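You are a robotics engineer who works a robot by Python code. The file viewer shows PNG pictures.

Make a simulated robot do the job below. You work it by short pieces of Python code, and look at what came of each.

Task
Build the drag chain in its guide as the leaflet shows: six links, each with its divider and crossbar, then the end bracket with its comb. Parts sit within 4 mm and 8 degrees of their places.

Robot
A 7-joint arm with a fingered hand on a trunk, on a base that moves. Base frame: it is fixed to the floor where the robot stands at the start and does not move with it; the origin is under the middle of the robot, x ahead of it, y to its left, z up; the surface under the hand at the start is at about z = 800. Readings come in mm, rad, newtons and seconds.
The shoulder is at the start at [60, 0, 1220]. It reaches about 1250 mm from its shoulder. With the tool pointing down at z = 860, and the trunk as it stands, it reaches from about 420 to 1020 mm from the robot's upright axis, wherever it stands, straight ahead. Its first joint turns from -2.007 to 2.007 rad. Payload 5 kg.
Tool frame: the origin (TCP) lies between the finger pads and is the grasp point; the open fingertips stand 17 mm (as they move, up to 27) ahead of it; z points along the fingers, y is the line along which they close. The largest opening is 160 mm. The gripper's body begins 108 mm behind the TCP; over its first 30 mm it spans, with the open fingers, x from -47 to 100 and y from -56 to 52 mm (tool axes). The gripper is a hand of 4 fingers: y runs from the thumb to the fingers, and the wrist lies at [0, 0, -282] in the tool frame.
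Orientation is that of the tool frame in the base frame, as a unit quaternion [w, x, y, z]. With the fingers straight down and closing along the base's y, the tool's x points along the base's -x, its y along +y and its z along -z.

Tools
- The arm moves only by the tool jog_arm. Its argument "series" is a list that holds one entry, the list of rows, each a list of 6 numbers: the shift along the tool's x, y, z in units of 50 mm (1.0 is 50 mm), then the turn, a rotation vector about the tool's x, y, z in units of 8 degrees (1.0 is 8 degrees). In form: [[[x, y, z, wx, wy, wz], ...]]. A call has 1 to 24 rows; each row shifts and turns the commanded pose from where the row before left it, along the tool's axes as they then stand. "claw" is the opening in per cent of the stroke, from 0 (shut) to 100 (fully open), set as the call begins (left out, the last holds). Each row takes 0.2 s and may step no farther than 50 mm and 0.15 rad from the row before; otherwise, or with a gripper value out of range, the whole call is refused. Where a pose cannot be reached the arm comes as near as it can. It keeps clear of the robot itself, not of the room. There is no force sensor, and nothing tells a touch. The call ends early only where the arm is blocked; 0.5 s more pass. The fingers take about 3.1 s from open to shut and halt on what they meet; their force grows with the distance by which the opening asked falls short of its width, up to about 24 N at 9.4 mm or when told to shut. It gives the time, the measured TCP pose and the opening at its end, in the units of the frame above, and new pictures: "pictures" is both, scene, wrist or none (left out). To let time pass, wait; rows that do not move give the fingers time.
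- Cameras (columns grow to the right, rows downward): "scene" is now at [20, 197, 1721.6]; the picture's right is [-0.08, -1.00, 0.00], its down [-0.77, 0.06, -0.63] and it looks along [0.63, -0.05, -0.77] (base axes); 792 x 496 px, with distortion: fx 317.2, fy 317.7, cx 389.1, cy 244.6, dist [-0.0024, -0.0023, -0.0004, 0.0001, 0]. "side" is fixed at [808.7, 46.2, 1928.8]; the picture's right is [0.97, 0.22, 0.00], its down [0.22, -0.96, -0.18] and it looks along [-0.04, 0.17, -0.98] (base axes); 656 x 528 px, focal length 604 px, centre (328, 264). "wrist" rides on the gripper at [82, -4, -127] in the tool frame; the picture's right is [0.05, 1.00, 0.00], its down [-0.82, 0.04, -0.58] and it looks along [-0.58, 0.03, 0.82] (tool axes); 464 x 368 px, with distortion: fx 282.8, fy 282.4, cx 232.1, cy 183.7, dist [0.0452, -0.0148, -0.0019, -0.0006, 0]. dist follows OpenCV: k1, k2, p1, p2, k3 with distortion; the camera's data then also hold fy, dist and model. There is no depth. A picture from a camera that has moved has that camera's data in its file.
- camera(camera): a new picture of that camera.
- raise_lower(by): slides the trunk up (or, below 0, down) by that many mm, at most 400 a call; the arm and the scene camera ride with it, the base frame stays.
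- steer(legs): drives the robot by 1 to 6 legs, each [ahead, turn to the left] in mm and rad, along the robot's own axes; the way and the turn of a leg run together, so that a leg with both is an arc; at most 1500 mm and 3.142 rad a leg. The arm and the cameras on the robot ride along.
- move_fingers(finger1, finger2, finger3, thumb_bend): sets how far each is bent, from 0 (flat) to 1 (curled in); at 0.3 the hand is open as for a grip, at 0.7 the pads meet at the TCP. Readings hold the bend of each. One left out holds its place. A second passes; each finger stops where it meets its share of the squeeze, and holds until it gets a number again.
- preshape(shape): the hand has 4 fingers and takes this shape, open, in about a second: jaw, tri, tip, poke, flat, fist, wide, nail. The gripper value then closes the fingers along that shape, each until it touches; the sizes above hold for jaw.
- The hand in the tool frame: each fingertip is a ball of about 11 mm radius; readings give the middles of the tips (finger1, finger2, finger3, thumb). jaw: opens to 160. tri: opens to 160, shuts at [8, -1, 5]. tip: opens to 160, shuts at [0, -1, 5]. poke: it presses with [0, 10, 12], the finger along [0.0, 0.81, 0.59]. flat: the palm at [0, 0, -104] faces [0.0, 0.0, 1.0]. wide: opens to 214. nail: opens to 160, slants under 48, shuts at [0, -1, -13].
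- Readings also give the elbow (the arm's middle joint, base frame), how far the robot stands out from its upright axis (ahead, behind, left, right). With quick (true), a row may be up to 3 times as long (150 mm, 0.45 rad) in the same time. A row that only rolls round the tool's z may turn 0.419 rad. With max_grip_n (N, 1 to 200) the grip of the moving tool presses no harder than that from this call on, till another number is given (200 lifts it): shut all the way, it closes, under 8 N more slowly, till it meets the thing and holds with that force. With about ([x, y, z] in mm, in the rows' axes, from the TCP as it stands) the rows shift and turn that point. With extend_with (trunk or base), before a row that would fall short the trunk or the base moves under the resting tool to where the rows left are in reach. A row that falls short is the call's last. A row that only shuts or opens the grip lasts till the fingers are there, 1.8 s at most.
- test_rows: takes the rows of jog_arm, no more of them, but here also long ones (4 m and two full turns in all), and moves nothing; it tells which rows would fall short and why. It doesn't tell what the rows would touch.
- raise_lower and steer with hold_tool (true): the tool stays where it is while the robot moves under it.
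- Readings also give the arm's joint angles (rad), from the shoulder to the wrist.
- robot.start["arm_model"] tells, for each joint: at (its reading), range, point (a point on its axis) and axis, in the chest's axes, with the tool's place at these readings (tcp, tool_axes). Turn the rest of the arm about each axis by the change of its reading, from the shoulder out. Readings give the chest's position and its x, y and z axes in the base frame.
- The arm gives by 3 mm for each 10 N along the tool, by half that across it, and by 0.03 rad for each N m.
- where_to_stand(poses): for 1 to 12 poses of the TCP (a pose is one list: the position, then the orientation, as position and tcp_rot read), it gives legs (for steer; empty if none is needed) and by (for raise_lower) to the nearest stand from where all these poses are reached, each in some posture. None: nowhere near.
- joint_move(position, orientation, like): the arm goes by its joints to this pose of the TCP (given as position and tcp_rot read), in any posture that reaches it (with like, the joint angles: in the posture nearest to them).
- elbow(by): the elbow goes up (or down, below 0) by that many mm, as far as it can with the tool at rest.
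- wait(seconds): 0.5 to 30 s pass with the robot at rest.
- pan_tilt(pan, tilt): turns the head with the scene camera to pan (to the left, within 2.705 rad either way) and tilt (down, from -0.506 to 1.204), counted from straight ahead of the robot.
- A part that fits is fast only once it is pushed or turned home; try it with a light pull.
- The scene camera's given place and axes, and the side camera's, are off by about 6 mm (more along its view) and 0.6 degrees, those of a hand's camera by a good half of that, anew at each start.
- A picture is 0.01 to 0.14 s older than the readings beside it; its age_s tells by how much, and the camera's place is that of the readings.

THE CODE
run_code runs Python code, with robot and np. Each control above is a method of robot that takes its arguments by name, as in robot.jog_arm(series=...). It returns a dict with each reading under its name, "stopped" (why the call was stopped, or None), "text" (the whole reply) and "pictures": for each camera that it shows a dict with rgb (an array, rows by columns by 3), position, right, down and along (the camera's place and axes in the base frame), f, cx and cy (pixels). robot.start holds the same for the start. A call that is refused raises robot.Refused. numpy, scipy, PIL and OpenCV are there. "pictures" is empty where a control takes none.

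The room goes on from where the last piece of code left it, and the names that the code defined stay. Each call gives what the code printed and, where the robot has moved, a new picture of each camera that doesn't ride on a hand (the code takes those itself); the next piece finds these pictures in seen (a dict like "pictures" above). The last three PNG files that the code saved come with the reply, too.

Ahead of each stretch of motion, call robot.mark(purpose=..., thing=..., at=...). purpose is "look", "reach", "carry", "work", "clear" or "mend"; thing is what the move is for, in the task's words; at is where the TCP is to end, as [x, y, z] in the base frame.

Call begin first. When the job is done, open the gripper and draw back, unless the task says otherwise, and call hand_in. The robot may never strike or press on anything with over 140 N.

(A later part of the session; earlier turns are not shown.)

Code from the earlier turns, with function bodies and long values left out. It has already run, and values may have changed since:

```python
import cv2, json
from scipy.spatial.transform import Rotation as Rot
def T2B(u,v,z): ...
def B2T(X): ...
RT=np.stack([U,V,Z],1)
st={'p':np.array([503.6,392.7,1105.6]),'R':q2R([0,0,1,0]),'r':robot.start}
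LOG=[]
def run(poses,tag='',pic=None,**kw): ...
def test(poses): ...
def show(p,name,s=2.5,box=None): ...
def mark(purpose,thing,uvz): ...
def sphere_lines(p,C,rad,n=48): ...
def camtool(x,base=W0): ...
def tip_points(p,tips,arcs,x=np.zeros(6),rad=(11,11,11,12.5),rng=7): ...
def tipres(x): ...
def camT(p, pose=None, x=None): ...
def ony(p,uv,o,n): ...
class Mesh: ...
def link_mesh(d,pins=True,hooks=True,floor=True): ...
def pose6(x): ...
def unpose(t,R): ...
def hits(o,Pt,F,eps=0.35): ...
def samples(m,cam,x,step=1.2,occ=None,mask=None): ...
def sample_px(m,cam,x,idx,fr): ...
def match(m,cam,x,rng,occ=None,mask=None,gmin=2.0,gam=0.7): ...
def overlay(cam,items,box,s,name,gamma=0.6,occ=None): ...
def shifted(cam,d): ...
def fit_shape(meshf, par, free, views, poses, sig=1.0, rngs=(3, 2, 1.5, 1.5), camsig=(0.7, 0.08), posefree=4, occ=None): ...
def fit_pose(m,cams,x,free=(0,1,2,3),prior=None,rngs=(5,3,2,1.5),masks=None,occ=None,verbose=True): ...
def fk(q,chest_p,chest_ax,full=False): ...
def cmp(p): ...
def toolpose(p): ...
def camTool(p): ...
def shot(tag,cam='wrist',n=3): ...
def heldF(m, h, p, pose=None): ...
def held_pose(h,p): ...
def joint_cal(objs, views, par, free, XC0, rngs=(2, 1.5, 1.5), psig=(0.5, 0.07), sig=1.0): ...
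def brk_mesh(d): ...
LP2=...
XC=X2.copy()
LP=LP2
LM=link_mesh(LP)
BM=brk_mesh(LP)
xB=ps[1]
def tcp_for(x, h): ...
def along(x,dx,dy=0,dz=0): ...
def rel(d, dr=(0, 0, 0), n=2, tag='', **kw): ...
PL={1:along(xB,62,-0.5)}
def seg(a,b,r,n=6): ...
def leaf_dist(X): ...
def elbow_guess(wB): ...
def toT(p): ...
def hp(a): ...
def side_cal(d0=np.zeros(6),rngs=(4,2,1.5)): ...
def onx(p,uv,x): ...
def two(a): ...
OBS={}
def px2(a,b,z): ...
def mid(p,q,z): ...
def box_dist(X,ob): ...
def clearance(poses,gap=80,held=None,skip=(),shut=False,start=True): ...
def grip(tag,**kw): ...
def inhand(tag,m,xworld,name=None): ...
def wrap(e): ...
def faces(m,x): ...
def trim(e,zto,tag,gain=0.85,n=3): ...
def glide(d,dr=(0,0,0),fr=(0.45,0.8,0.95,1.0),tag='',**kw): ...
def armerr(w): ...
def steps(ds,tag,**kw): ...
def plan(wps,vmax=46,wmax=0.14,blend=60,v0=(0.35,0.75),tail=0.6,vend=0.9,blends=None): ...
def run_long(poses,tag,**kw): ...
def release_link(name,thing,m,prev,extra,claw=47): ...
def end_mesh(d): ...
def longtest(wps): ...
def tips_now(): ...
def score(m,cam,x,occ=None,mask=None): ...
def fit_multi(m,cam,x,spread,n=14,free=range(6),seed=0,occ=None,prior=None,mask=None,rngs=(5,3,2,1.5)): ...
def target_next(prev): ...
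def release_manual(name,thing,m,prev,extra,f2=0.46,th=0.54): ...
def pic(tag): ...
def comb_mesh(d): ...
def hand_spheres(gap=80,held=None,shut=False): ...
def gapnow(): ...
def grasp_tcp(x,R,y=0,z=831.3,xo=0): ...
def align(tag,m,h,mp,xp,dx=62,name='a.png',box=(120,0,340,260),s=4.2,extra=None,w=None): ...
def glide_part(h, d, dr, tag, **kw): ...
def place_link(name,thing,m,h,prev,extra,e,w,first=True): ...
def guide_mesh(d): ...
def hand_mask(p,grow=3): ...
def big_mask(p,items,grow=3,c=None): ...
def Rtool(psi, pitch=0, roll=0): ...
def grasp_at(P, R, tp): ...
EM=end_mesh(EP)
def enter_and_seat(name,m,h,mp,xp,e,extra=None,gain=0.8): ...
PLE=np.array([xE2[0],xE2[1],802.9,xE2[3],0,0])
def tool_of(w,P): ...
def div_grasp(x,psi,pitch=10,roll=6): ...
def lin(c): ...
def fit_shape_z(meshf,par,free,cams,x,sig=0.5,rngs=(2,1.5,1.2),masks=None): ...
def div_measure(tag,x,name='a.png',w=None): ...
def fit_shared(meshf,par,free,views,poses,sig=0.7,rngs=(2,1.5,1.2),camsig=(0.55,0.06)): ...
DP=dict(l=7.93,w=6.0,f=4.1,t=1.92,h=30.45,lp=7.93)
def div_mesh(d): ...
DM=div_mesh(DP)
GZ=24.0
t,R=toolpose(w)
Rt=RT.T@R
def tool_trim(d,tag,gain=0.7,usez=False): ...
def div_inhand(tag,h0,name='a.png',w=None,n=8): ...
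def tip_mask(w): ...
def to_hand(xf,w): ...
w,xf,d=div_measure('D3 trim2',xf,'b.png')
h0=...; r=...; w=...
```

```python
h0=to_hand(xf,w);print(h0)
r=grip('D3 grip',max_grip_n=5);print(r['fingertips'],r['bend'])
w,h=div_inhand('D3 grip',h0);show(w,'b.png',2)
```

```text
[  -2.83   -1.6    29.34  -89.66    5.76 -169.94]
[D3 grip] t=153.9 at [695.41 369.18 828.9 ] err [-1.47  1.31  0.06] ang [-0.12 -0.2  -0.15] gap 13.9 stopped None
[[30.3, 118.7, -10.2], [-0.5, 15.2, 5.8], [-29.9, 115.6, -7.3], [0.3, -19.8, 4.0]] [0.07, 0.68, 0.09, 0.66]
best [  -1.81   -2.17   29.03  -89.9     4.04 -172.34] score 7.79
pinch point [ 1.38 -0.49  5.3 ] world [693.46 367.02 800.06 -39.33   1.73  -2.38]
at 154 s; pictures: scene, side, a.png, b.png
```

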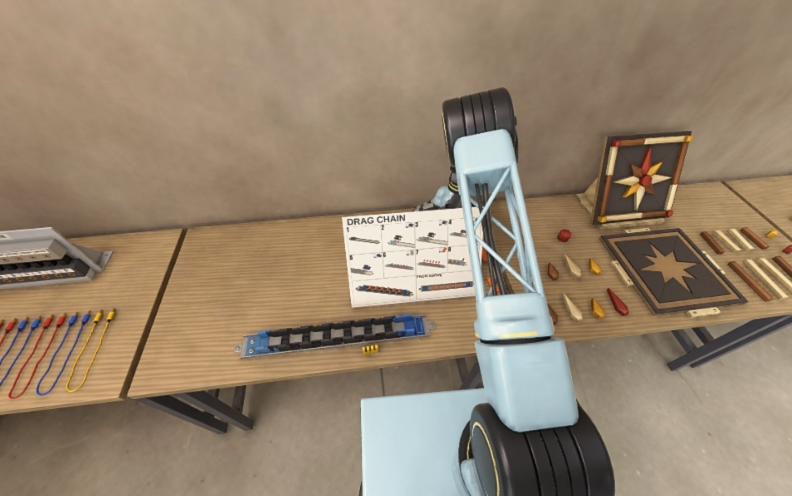

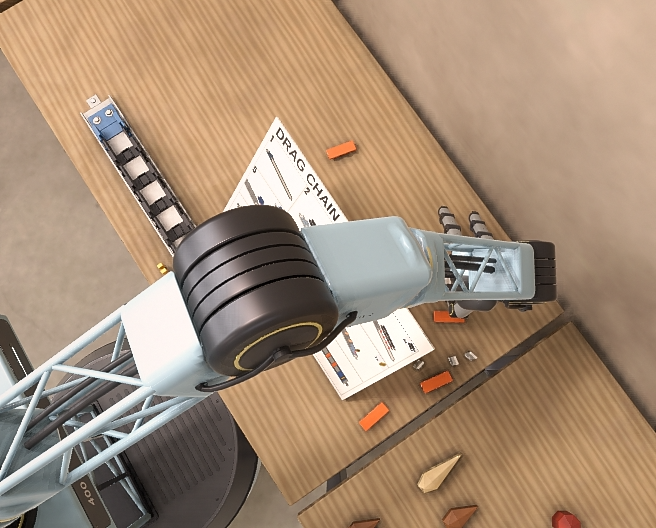

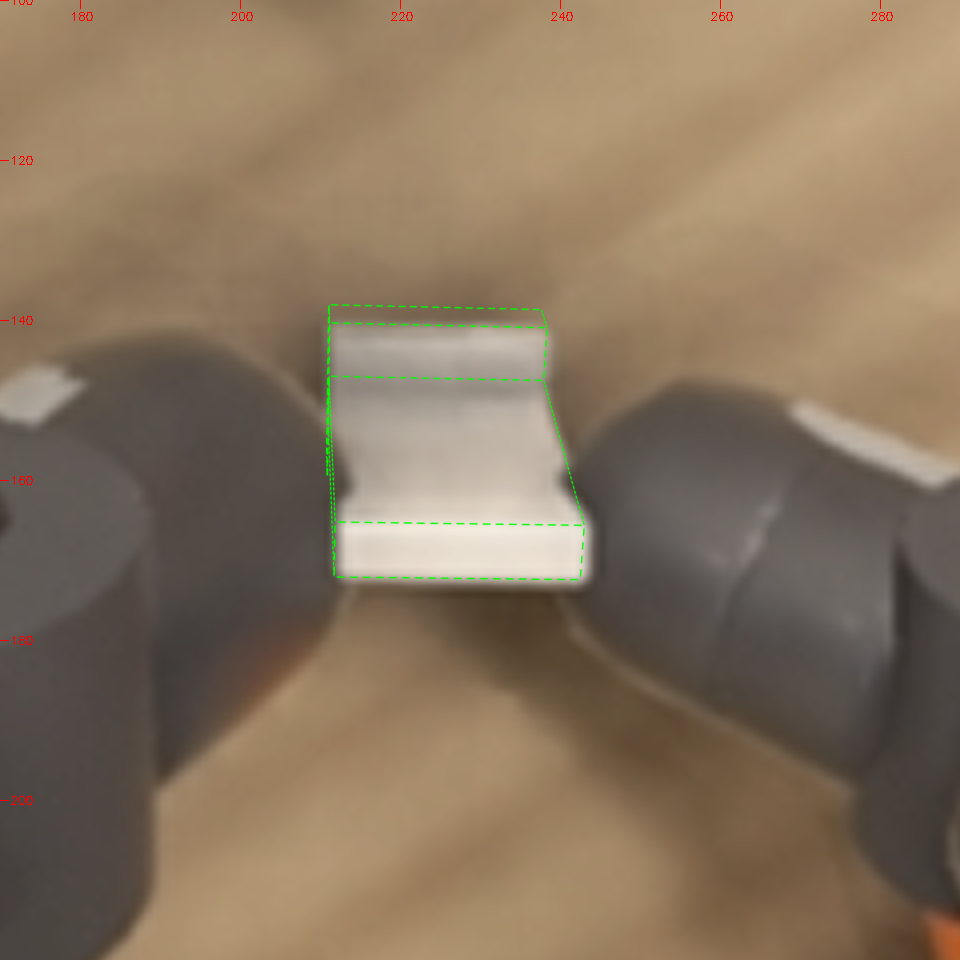

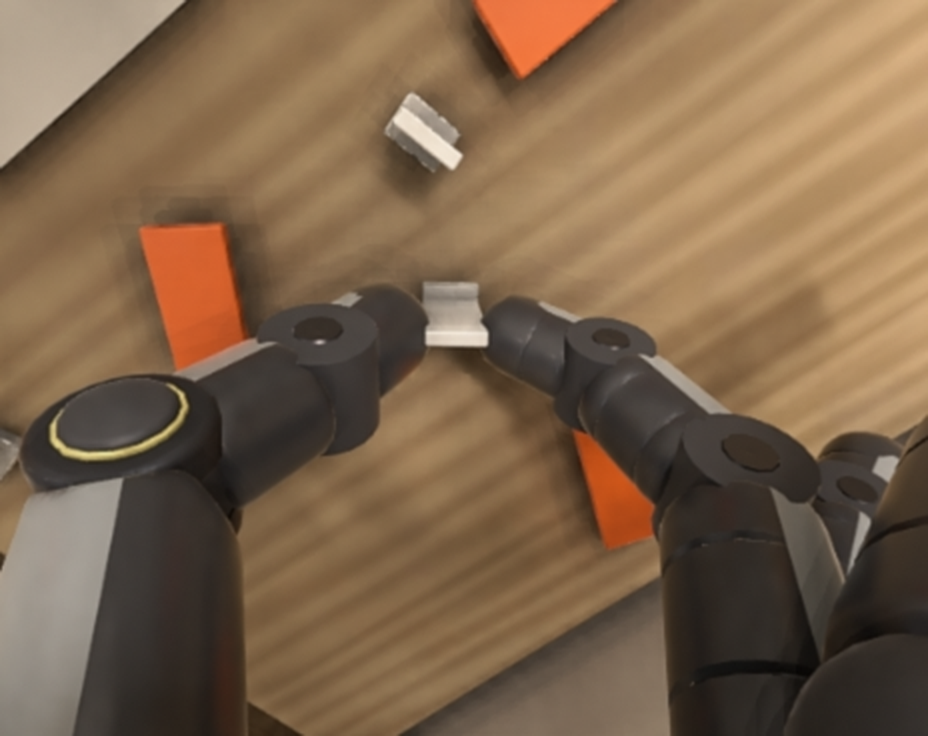

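```python
import inspect
print(OBS['chain'],OBS['comb'],OBS['D1'],OBS['B1'])
OBS.pop('D3',None)
Rp=Rtool(270,10,6)
def place_tcp(h,P,R): # TCP so that the held part's origin is at P
    return tuple(np.array(P,float)-RT.T@R@h[:3])
P6=np.array([454.0,-1.8,805.7])
tp_=place_tcp(h,P6,Rp);print(tp_)
c0=B2T(st['p'])
wps=[((c0[0],c0[1]+4,900),st['R']),((670,352,1135),Rtool(245,10,6)),((520,130,1135),Rtool(265,10,6)),((tp_[0],tp_[1],935),Rp),((tp_[0],tp_[1],tp_[2]+38),Rp)]
ps=plan(wps,blends=[40,90,120,50],v0=(0.15,0.4,0.75))
print(len(ps),clearance(ps,gap=14,shut=False))
print(test(ps) if len(ps)<=24 else test(ps[::2]))
print(clearance([(T2B(*tp_),Rp)],gap=14,start=False))
```

```text
(array([292. ,  -2. , 799.8,   0. ,   0. ,   0. ]), (269, 29), 39) (array([390.5, -72. , 799.8,   4.9,   0. ,   0. ]), (22, 4.7), 35) (array([559.45, 310.69, 799.8 , -25.62,   0.  ,   0.  ]), (8, 3), 31) (array([368.76, 348.36, 799.8 ,  74.63,   0.  ,   0.  ]), (28, 10), 11)
(np.float64(454.8747306890203), np.float64(1.468123148826897), np.float64(834.6670252150388))
24 {'leaflet': (50.1, 4, [84.0, -4.0, -135.0]), 'table': (9.9, 0, [0.0, -20.0, 4.0]), 'forearm': (68.8, 0, None), 'B4': (24.5, 0, [0.0, -23.0, -4.0]), 'chain': (14.9, 24, [0.0, -20.0, 4.0])}
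every row is in reach
fingertips at the last pose, as now bent (base frame): [[460.0, 217.0, 900.0], [551.0, 166.0, 869.0], [502.0, 258.0, 886.0], [576.0, 142.0, 867.0]]
{'leaflet': (63.0, 0, [-30.0, 124.0, -14.0]), 'table': (15.7, 0, [0.0, -20.0, 4.0]), 'forearm': (128.8, 0, None), 'chain': (-23.1, 0, [0.0, -20.0, 4.0])}
at 154 s; pictures: scene, side
```

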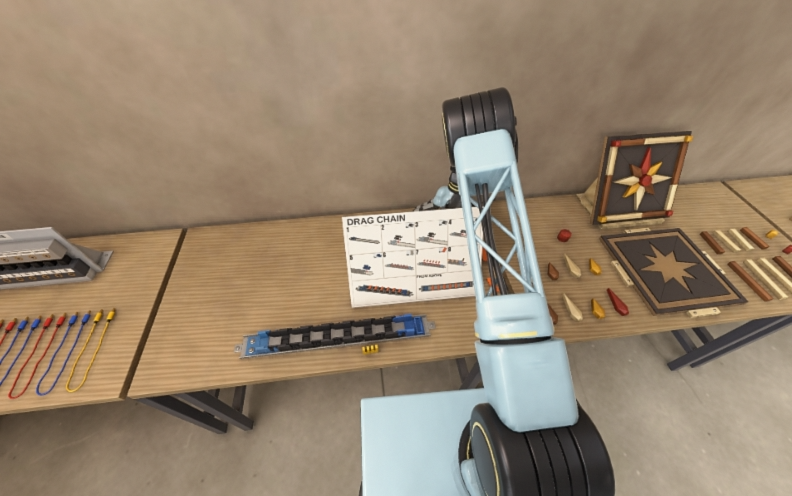

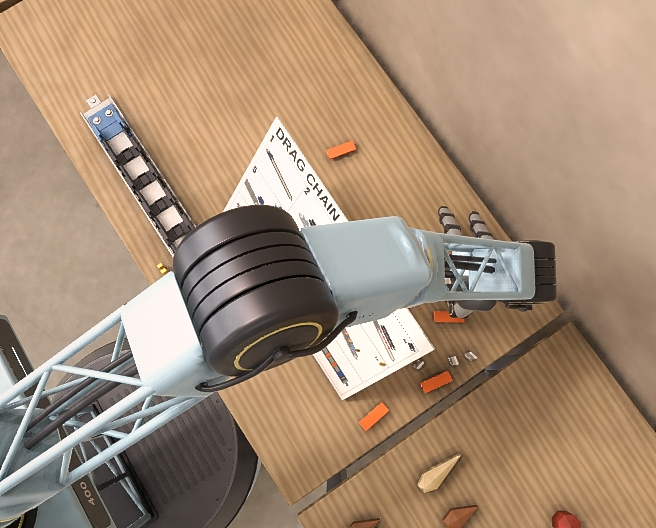

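```python
mark('carry','divider of link 6',tp_)
r=run(ps,'D3 carry')
print(r['joint angles'],r['fingertips'])
w=shot('D3 above');show(w,'b.png',2.5)
w,h=div_inhand('D3 above',h,w=w)
```

```text
[D3 carry] t=159.1 at [454.7   2.8 873. ] err [-0.18  1.33  0.33] ang [ 0.05 -0.06  0.02] gap 11.6 stopped None
[-0.335, 0.639, -0.037, 2.335, 0.501, 0.351, -1.787] [[29.8, 101.7, 1.4], [0.1, 16.0, 7.5], [-30.2, 100.5, 1.8], [0.3, -19.8, 4.0]]
best [  -3.     -2.57   27.98  -89.19    5.59 -169.24] score 8.54
pinch point [ 1.45 -0.21  4.52] world [454.68   0.97 844.28  -0.91   0.14   0.7 ]
at 159 s; pictures: scene, side, b.png, a.png
```

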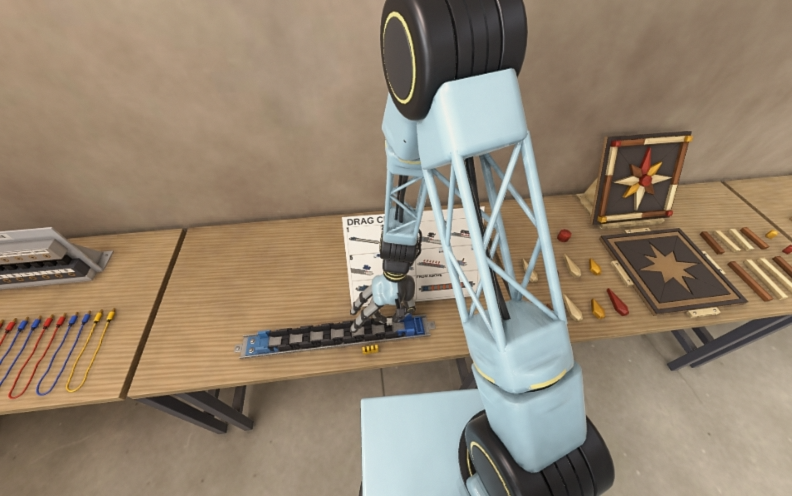

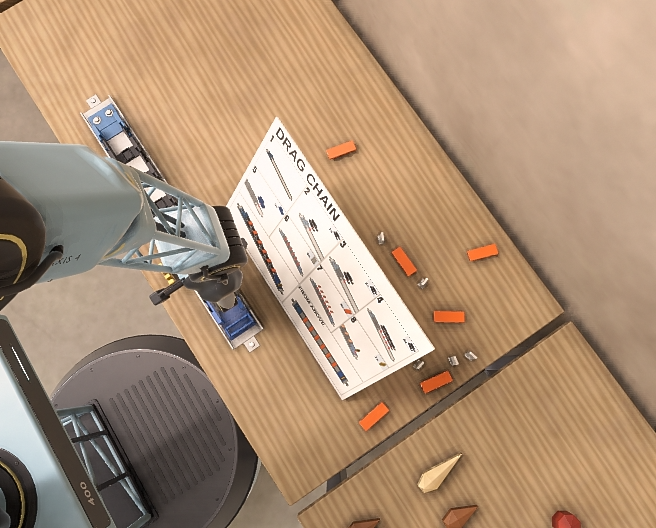

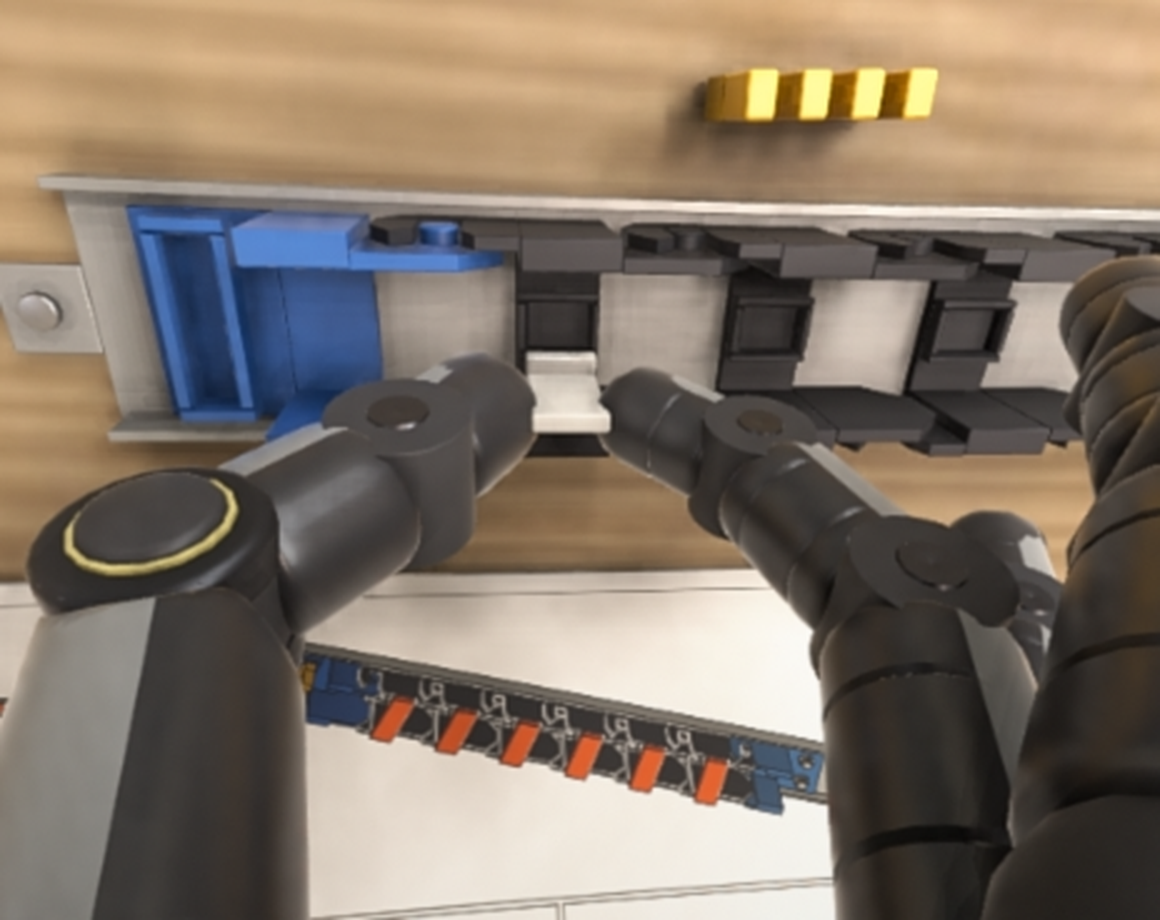

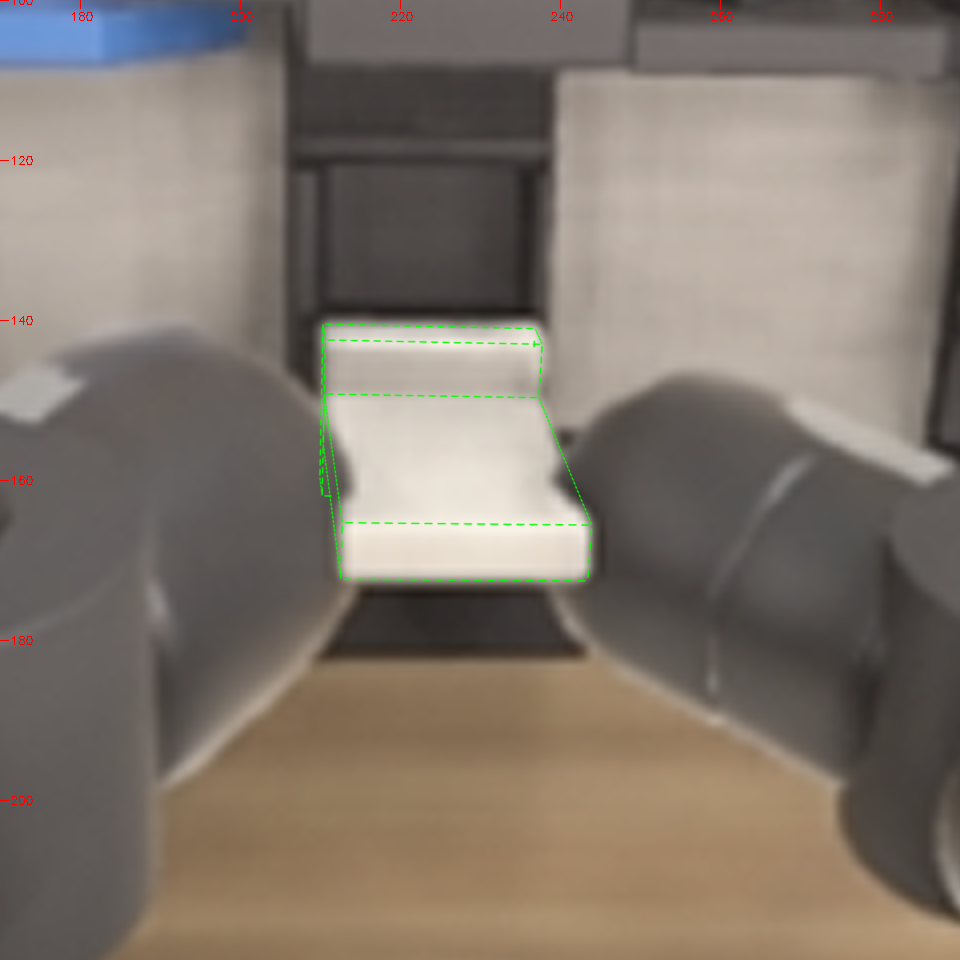

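```python
for L in LOG:
    r=L['r']
    if r.get('shape') or True:
        print(L['tag'][:22].ljust(22),r['time'],r['finger_gap'],r.get('shape'),r['bend'],[ (t[1],t[2]) for t in r['fingertips']])
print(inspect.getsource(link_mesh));print(LP2 if 'LP2' in globals() else LP)
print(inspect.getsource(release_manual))
```

```text
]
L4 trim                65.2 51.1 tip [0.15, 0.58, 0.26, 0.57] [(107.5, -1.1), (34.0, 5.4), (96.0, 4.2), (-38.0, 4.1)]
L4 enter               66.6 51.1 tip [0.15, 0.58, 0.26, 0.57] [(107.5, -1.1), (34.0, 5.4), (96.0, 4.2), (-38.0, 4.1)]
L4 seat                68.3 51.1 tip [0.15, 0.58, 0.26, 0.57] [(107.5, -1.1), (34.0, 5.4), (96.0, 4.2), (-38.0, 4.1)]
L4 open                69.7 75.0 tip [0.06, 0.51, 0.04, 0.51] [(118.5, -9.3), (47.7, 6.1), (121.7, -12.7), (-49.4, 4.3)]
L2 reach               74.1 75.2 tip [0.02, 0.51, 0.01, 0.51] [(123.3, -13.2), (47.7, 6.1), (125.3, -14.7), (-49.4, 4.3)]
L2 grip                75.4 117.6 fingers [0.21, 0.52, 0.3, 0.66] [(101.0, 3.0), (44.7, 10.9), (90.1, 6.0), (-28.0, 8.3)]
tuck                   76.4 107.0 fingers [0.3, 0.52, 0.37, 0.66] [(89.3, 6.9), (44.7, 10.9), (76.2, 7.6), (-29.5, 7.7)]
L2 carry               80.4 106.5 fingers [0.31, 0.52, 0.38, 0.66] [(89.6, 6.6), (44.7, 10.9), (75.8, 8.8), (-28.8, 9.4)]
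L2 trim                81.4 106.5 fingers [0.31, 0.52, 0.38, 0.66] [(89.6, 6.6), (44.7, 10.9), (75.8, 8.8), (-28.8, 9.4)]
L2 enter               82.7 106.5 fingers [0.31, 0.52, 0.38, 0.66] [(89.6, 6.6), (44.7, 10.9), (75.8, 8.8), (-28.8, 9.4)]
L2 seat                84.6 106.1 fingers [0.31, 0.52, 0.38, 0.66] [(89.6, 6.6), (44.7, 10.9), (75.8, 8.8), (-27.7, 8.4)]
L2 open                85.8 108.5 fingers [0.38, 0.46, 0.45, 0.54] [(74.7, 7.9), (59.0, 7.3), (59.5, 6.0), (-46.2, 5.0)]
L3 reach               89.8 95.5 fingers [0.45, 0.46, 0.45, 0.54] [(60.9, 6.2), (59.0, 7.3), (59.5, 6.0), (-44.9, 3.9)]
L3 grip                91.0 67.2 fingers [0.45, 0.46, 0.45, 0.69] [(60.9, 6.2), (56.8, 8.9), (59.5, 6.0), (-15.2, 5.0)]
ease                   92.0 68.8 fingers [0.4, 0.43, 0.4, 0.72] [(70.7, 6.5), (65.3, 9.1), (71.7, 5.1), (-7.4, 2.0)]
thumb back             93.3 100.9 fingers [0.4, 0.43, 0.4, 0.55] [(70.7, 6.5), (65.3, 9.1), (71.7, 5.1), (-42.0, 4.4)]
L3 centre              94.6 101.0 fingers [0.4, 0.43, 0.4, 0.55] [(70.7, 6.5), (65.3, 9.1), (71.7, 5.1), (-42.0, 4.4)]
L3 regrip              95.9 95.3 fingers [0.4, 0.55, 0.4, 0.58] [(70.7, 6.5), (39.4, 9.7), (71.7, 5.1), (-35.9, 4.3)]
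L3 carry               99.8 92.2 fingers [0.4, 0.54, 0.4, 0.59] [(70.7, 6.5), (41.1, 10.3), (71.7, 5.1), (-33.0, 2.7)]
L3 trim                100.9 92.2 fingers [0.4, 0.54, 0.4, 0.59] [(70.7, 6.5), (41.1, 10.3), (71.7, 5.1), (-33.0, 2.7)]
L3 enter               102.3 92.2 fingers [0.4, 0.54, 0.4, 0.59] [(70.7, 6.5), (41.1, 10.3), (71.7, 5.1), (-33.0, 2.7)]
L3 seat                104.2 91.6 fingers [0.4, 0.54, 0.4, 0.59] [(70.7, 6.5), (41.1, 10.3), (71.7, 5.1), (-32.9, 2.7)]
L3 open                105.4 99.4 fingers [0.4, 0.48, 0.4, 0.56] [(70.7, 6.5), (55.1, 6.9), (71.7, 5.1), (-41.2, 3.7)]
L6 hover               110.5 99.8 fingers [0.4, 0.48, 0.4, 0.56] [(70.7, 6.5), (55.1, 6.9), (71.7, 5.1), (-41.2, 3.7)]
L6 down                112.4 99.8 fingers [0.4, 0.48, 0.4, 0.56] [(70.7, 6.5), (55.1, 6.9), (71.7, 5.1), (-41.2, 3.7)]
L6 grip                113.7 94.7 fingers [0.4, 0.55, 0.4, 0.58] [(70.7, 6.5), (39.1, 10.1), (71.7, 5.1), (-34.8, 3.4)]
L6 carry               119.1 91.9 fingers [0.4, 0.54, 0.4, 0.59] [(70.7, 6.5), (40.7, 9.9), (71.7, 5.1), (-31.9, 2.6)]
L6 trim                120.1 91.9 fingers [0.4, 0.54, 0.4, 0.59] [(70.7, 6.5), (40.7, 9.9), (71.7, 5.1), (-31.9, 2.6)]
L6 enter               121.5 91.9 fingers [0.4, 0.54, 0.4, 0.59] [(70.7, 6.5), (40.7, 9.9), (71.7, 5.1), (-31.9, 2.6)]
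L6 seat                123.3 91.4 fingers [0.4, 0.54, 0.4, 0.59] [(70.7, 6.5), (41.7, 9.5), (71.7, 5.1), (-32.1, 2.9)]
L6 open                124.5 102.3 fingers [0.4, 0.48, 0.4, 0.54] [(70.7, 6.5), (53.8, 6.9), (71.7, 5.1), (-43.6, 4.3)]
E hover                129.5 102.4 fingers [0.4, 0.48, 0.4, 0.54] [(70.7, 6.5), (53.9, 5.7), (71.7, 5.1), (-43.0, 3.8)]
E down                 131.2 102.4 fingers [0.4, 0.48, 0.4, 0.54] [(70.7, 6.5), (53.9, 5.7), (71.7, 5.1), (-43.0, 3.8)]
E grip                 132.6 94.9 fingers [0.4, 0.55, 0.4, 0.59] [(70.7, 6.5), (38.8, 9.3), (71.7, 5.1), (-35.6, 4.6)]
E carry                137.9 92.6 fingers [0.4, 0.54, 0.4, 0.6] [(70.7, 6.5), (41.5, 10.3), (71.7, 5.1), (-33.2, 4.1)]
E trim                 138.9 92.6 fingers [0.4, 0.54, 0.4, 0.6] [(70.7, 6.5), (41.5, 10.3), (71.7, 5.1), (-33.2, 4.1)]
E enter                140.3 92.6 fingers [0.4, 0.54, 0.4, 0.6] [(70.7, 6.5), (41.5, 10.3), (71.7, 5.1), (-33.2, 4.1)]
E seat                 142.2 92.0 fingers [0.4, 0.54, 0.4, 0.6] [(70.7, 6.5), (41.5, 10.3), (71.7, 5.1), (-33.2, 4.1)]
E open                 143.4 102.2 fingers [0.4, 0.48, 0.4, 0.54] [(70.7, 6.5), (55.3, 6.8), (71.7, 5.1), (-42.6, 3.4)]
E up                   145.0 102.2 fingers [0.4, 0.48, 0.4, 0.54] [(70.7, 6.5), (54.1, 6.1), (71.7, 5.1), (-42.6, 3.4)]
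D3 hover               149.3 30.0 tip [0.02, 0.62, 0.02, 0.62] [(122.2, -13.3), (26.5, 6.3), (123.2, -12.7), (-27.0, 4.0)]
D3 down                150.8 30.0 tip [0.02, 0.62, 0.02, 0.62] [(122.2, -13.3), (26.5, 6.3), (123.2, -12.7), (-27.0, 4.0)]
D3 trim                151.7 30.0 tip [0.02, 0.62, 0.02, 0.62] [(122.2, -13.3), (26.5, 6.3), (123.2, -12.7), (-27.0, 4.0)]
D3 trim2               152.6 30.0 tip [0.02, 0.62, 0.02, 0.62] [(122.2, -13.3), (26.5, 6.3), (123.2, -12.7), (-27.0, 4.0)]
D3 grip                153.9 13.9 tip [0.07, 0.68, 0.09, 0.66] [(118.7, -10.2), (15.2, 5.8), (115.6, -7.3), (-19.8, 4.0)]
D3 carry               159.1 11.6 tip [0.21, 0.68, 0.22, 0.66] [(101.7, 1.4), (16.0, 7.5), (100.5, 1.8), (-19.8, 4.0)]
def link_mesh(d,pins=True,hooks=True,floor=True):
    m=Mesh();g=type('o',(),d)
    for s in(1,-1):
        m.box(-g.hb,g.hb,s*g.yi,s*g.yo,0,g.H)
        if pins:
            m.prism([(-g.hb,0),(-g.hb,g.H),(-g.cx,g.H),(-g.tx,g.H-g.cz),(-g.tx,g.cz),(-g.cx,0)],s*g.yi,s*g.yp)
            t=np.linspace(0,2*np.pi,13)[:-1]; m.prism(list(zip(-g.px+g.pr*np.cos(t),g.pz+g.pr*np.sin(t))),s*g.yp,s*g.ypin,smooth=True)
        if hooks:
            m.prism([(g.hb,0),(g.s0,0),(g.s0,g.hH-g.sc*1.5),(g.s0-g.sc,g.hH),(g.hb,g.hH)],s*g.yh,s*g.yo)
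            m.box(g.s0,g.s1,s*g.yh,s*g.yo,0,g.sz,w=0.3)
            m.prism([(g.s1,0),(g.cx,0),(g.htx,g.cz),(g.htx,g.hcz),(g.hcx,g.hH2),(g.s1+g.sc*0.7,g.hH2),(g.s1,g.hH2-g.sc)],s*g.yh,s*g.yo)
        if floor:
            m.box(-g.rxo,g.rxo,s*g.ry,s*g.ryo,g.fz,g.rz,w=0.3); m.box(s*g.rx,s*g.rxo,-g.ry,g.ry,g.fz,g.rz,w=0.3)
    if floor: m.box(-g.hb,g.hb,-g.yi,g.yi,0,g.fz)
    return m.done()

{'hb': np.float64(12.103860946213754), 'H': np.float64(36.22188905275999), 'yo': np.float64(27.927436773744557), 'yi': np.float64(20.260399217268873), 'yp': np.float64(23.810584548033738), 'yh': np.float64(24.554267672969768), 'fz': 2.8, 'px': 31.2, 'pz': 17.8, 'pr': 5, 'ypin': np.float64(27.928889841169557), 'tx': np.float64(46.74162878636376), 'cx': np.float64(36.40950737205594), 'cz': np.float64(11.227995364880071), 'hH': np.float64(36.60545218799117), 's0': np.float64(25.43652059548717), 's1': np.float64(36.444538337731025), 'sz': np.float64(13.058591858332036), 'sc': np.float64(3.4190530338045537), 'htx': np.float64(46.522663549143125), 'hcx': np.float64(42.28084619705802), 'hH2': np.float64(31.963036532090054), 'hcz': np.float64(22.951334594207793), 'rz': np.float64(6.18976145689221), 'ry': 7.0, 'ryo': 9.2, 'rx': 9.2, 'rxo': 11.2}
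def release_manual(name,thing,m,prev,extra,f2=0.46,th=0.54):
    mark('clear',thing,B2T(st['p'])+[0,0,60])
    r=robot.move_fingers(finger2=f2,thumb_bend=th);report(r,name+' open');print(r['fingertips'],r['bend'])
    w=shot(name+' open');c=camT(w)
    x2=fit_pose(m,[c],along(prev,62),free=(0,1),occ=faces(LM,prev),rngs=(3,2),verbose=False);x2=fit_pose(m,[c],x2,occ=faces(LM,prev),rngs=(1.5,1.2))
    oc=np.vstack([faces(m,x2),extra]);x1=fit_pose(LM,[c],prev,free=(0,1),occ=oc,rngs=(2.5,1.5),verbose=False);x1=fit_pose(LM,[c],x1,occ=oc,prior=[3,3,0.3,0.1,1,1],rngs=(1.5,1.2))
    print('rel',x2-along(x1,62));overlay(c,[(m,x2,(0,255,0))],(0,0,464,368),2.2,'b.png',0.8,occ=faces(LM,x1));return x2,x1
at 159 s; pictures: none, as the robot has not moved
```

```python
for L in LOG[:22]:
    r=L['r'];print(L['tag'][:22].ljust(22),r['time'],r['finger_gap'],r.get('shape'),r['bend'])
def link_fit(w,k,items,name='b.png',box=(150,60,330,200),s=5.5,show_=True):
    c=camT(w);mk=big_mask(w,items,2,c)
    occ=np.vstack([faces(LM,PL[j]) for j in(k-1,k+1) if j in PL]+([faces(EM,PLE)] if k==6 else [])+([faces(BM,xB)] if k==1 else []))
    best=None
    for du,dv in((0,0),(0,-1.2),(0,1.2),(1.2,0),(-1.2,0)):
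        x0=PL[k].copy();x0[:2]+=[du,dv]
        y=fit_pose(LM,[c],x0,occ=occ,free=(0,1),rngs=(2.5,1.5,1.2),masks=[mk],verbose=False);sc=score(LM,c,y,occ,mk)
        if best is None or sc>best[0]: best=(sc,y)
    y=best[1];y2=fit_pose(LM,[c],y,occ=occ,free=(0,1,2,3),prior=[3,3,1.5,0.5,1,1],rngs=(1.5,1.2),masks=[mk],verbose=False)
    print('link',k,y,'with z',y2,'score %.2f'%best[0])
    if show_: overlay(c,[(LM,y2,(0,255,0))],box,s,name,0.5,occ=np.vstack([occ]+items))
    return y2
y=link_fit(w,6,[heldF(DM,h,w)])
print(held_pose(h,w)-y,armerr(w))
```

```text
L1 hover               2.1 99.8 jaw [0.45, 0.45, 0.45, 0.45]
tip                    3.0 159.1 tip [0.07, 0.3, 0.07, 0.31]
L1 near                4.8 89.3 tip [0.02, 0.5, 0.02, 0.46]
L1 down                6.2 74.6 tip [0.03, 0.52, 0.03, 0.51]
L1 grip                8.1 50.0 tip [0.16, 0.58, 0.16, 0.57]
L1 to guide            10.1 50.0 tip [0.27, 0.58, 0.27, 0.57]
L1 over seats          11.2 50.0 tip [0.27, 0.58, 0.27, 0.57]
L1 trim                12.1 50.0 tip [0.27, 0.58, 0.27, 0.57]
L1 enter               13.4 49.8 tip [0.27, 0.58, 0.27, 0.57]
L1 press               15.3 50.1 tip [0.27, 0.58, 0.27, 0.57]
L1 pull                16.8 50.1 tip [0.27, 0.58, 0.27, 0.57]
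L1 press2              19.3 50.9 tip [0.27, 0.58, 0.27, 0.57]
L1 unload              20.0 50.7 tip [0.27, 0.58, 0.27, 0.57]
L1 pull2               21.8 52.1 tip [0.12, 0.57, 0.11, 0.57]
L1 seat                22.7 51.9 tip [0.11, 0.57, 0.11, 0.57]
L1 open                24.1 73.8 tip [0.01, 0.52, 0.02, 0.52]
up                     26.8 74.4 tip [0.01, 0.51, 0.02, 0.51]
L5 hover               38.5 74.4 tip [0.01, 0.51, 0.02, 0.51]
L5 down                40.0 74.4 tip [0.01, 0.51, 0.02, 0.51]
L5 grip                41.8 49.8 tip [0.15, 0.58, 0.13, 0.58]
L5 carry               45.9 49.9 tip [0.15, 0.58, 0.27, 0.58]
L5 trim                46.8 49.9 tip [0.15, 0.58, 0.27, 0.58]
link 6 [452.15  -2.58 802.9   -0.21   0.     0.  ] with z [452.06  -2.37 801.43  -0.21   0.     0.  ] score 5.81
[ 2.62  3.34 42.85 -0.7   0.14  0.7 ] [ 0.11  1.42 -0.2 ]
at 159 s; pictures: b.png
```

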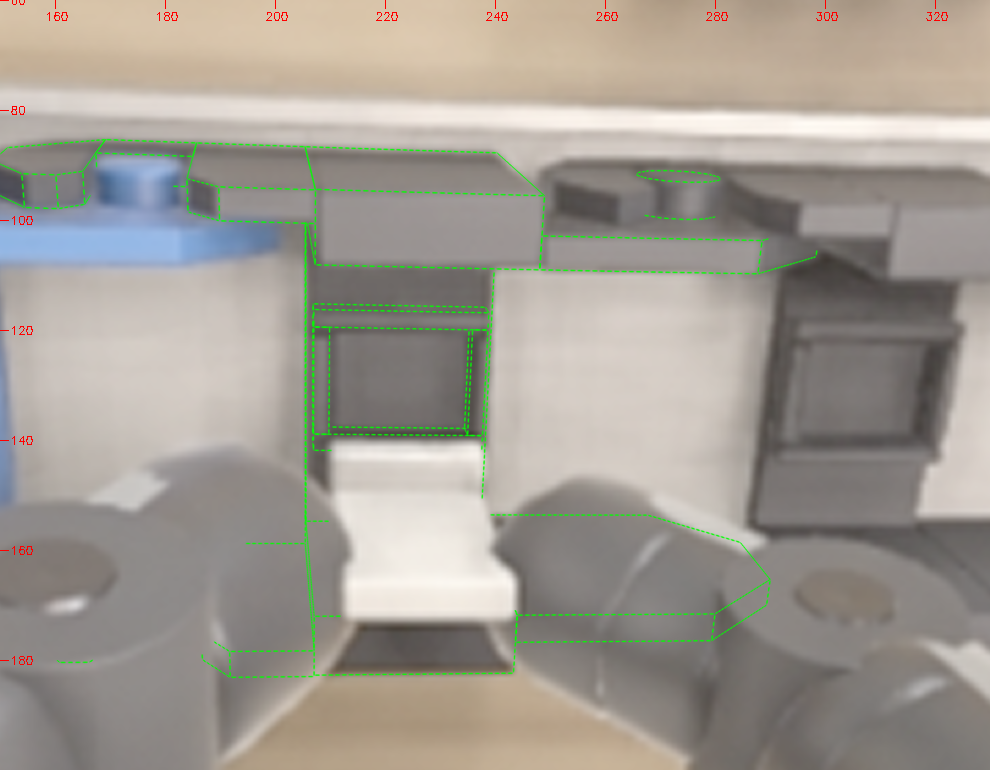

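```python
PL[6][:2]=[452.1,-2.5]
r=glide((-2.4,-3.0,-23),fr=(0.3,0.65,0.88,0.97,1),tag='D3 down',max_grip_n=3)
print(r['bend'],r['fingertips'])
w,h=div_inhand('D3 low',h)
y=link_fit(w,6,[heldF(DM,h,w)]);print(held_pose(h,w)-y,armerr(w))
```

```text
[D3 down] t=160.3 at [451.22   0.22 849.  ] err [-1.26  1.75 -0.67] ang [ 0.11 -0.21  0.03] gap 11.5 stopped None
[0.15, 0.67, 0.16, 0.66] [[29.4, 109.5, -3.5], [0.1, 16.0, 7.5], [-30.2, 109.2, -2.6], [0.3, -19.8, 4.0]]
best [  -1.45   -2.38   25.06  -88.99    6.17 -168.39] score 8.00
pinch point [3.33 0.23 1.69] world [451.98  -2.99 824.4   -0.97  -0.54   1.53]
link 6 [452.46  -2.39 802.9   -0.21   0.     0.  ] with z [452.39  -2.26 802.11  -0.21   0.     0.  ] score 5.57
[-0.42 -0.73 22.29 -0.76 -0.54  1.53] [-0.33  1.47 -0.22]
at 160 s; pictures: scene, side, a.png, b.png
```

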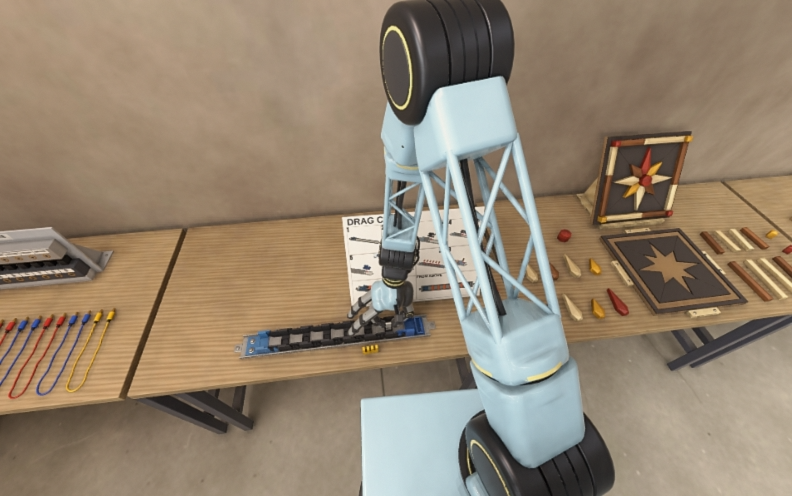

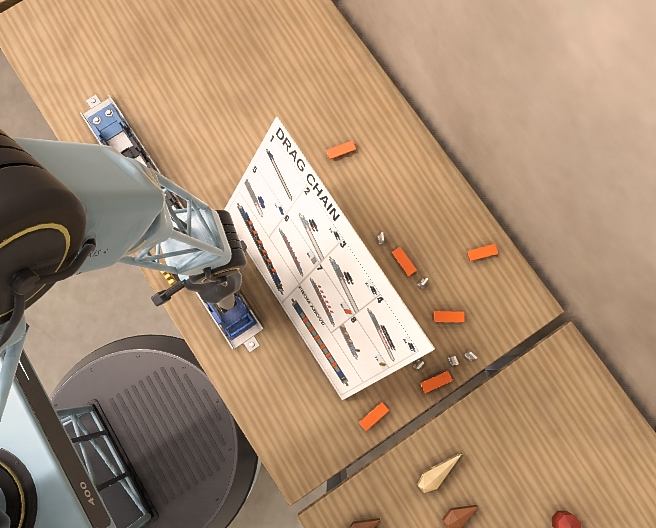

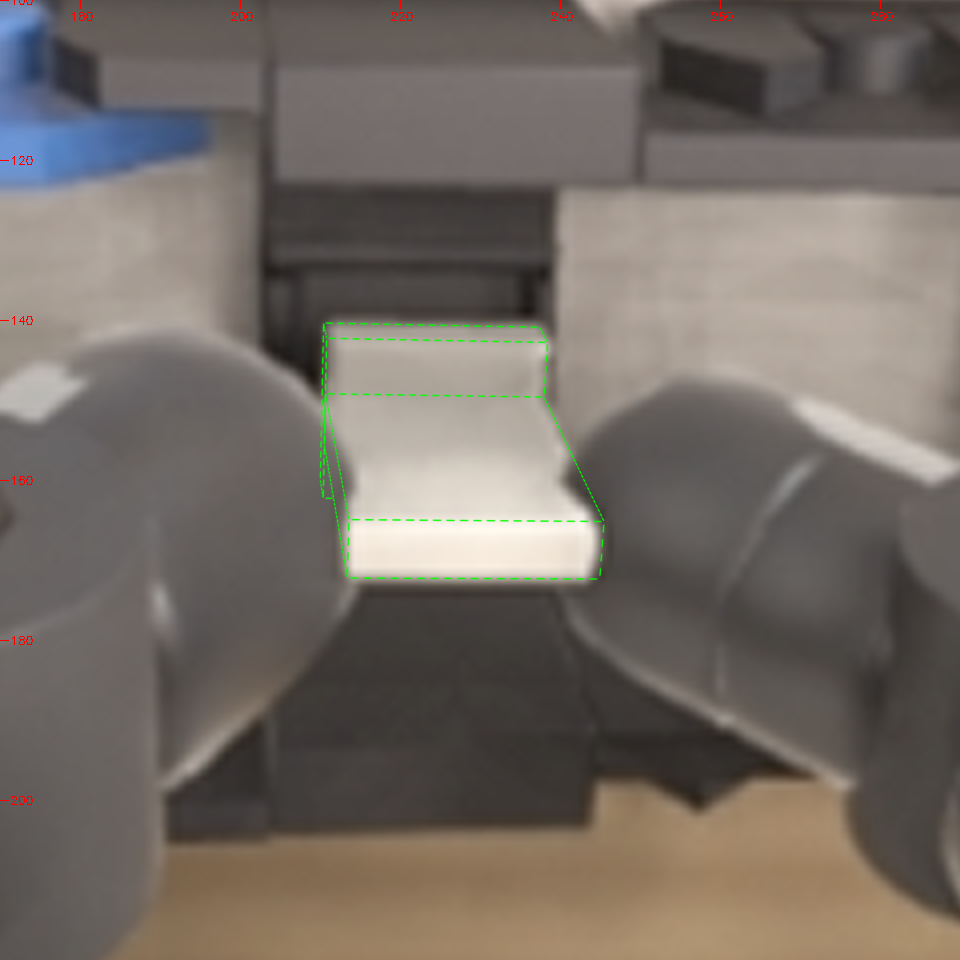

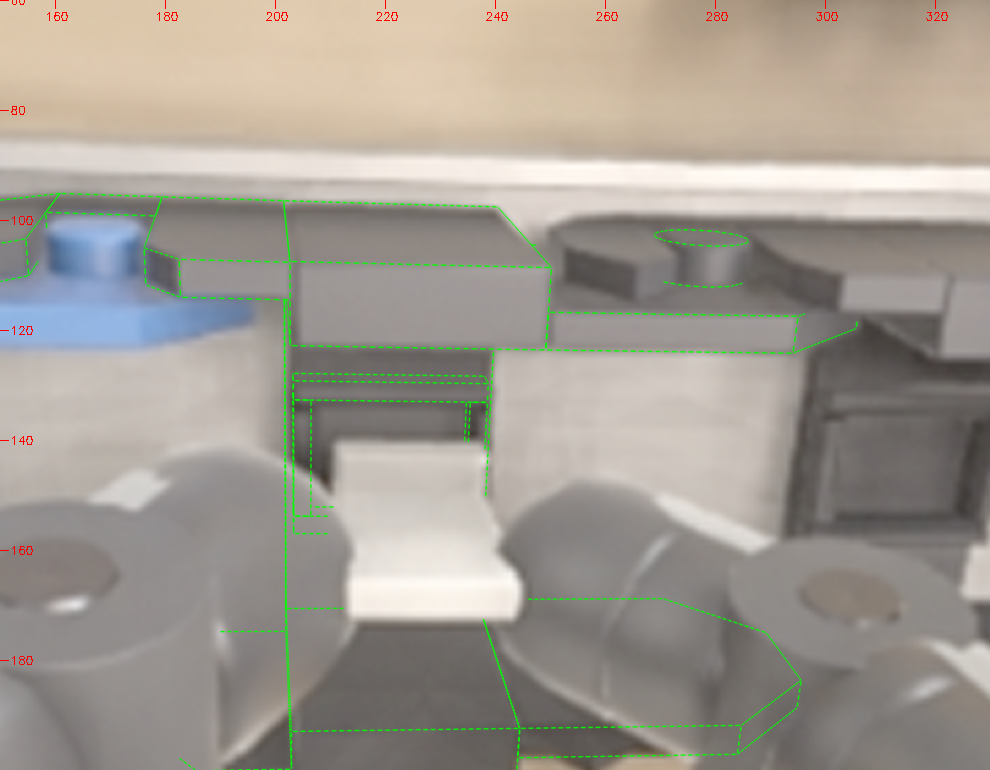

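```python
r=glide((0.3,0,-6),fr=(0.3,0.6,0.85,1,1),tag='D3 down2',claw=8,max_grip_n=5)
print(r['bend'],r['fingertips'])
def div_inhand(tag,h0,name='a.png',w=None,n=6,z=None):
    w=w or shot(tag);c=lin(camTool(w));mk=tip_mask(w);h0=np.array(h0,float)
    if z is not None: h0[2]=z
    h=fit_multi(DM,c,h0,[0.6,0.6,0,1.5,1.5,2],n=n,free=(0,1,3,4,5),prior=[1.5,1.5,0.4,6,6,6],mask=mk,rngs=(3,2,1.5,1.2))
    t,R=pose6(h);print('pinch point',t+R@[0,0,GZ],'world',held_pose(h,w));overlay(c,[(DM,h,(0,255,0))],(170,100,290,220),6,name,0.8);return w,h
w,h=div_inhand('D3 low2',[-3.4,-2.6,28.5,-89.2,5.6,-169.2])
y=link_fit(w,6,[heldF(DM,h,w)],show_=False);print(held_pose(h,w)-y,armerr(w))
t,R=toolpose(w);print('tips',B2T(t+np.array(r['fingertips'])@R.T))
```

```text
[D3 down2] t=161.4 at [452.5    0.32 843.8 ] err [-0.28  1.85  0.13] ang [ 0.11 -0.21  0.03] gap 12.0 stopped None
[0.16, 0.67, 0.16, 0.66] [[29.4, 109.5, -3.5], [-0.2, 16.9, 6.3], [-30.4, 108.6, -3.4], [-0.2, -20.5, 3.7]]
best [  -3.06   -2.79   28.5   -88.9     7.63 -168.9 ] score 8.59
pinch point [1.49 0.43 5.16] world [452.32  -1.81 815.16  -0.84  -1.98   1.05]
link 6 [452.36  -2.65 802.9   -0.21   0.     0.  ] with z [452.3   -2.49 802.11  -0.23   0.     0.  ] score 5.54
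[ 0.03  0.67 13.06 -0.61 -1.98  1.05] [-0.33  1.64  0.23]
tips [[343.82 -26.19 863.32]
 [434.99  -0.46 839.38]
 [344.79  32.68 852.82]
 [472.46  -0.72 838.19]]
at 161 s; pictures: scene, side, a.png
```

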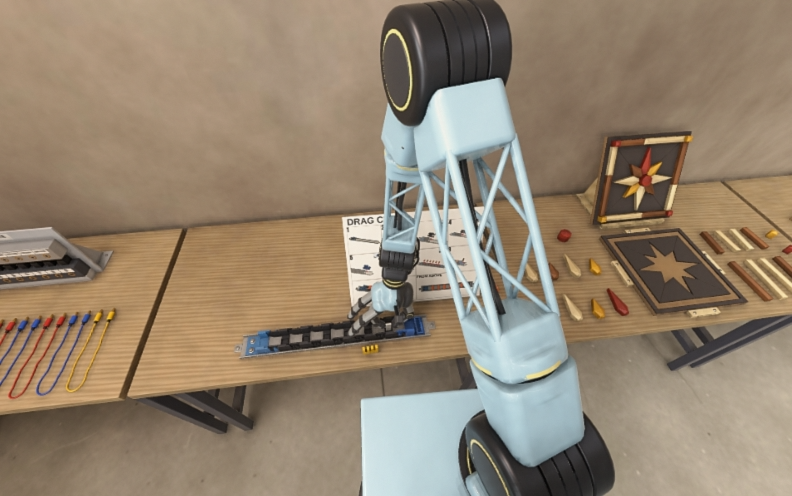

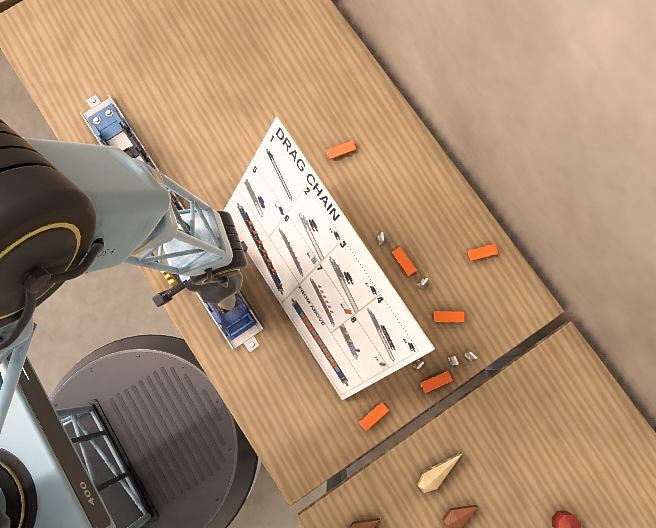

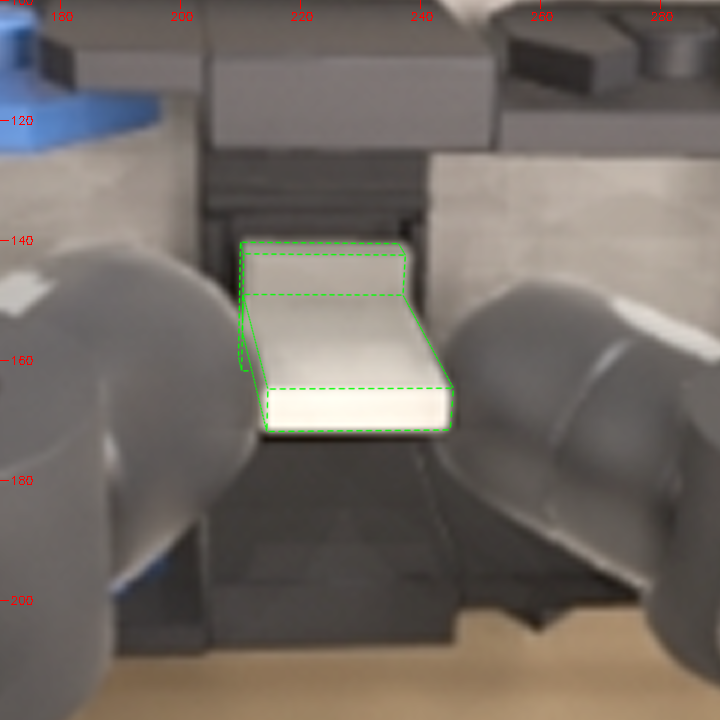

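```python
mark('work','divider of link 6',B2T(st['p'])+[1.7,-0.4,-10.5])
arm=RT.T@st['R']@h[:3];p0=st['p'].copy();R0=st['R'].copy();ps=[]
for dz,a in((-2,1.6),(-4.5,3.0),(-7,3.5),(-9,3.5),(-10.5,3.5),(-11,3.5)):
    Rr=Rot.from_rotvec(np.radians([0,a,0])).as_matrix()
    ps.append((p0+RT@(np.array([0,-0.4,dz])+arm-Rr@arm),RT@Rr@RT.T@R0))
r=run(ps,'D3 seat');print(r['bend'],r['fingertips'])
w,h2=div_inhand('D3 seat',h)
y=link_fit(w,6,[heldF(DM,h2,w)]);print(held_pose(h2,w)-y,armerr(w))
t,R=toolpose(w);print('tips',B2T(t+np.array(r['fingertips'])@R.T))
```

```text
[D3 seat] t=163.1 at [452.82  -0.61 831.8 ] err [-1.71  1.32 -0.8 ] ang [ 0.09 -0.02  0.2 ] gap 13.4 stopped None
[0.16, 0.67, 0.16, 0.66] [[29.4, 109.5, -3.5], [0.2, 16.1, 5.7], [-30.5, 108.8, -2.8], [0.2, -19.8, 4.1]]
best [  -4.19   -2.31   28.5   -89.94    8.59 -170.89] score 8.29
pinch point [-0.4   1.24  5.07] world [450.44  -1.53 803.27   0.5    0.87  -0.8 ]
link 6 [451.69  -3.24 802.9   -0.21   0.     0.  ] with z [451.67  -3.08 802.24  -0.19   0.     0.  ] score 5.38
[-1.22  1.55  1.03  0.7   0.87 -0.8 ] [-1.67  1.2  -0.55]
tips [[345.76 -27.34 858.29]
 [436.05  -1.65 829.16]
 [345.6   31.53 847.2 ]
 [471.73  -1.95 824.89]]
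at 163 s; pictures: scene, side, a.png, b.png
```

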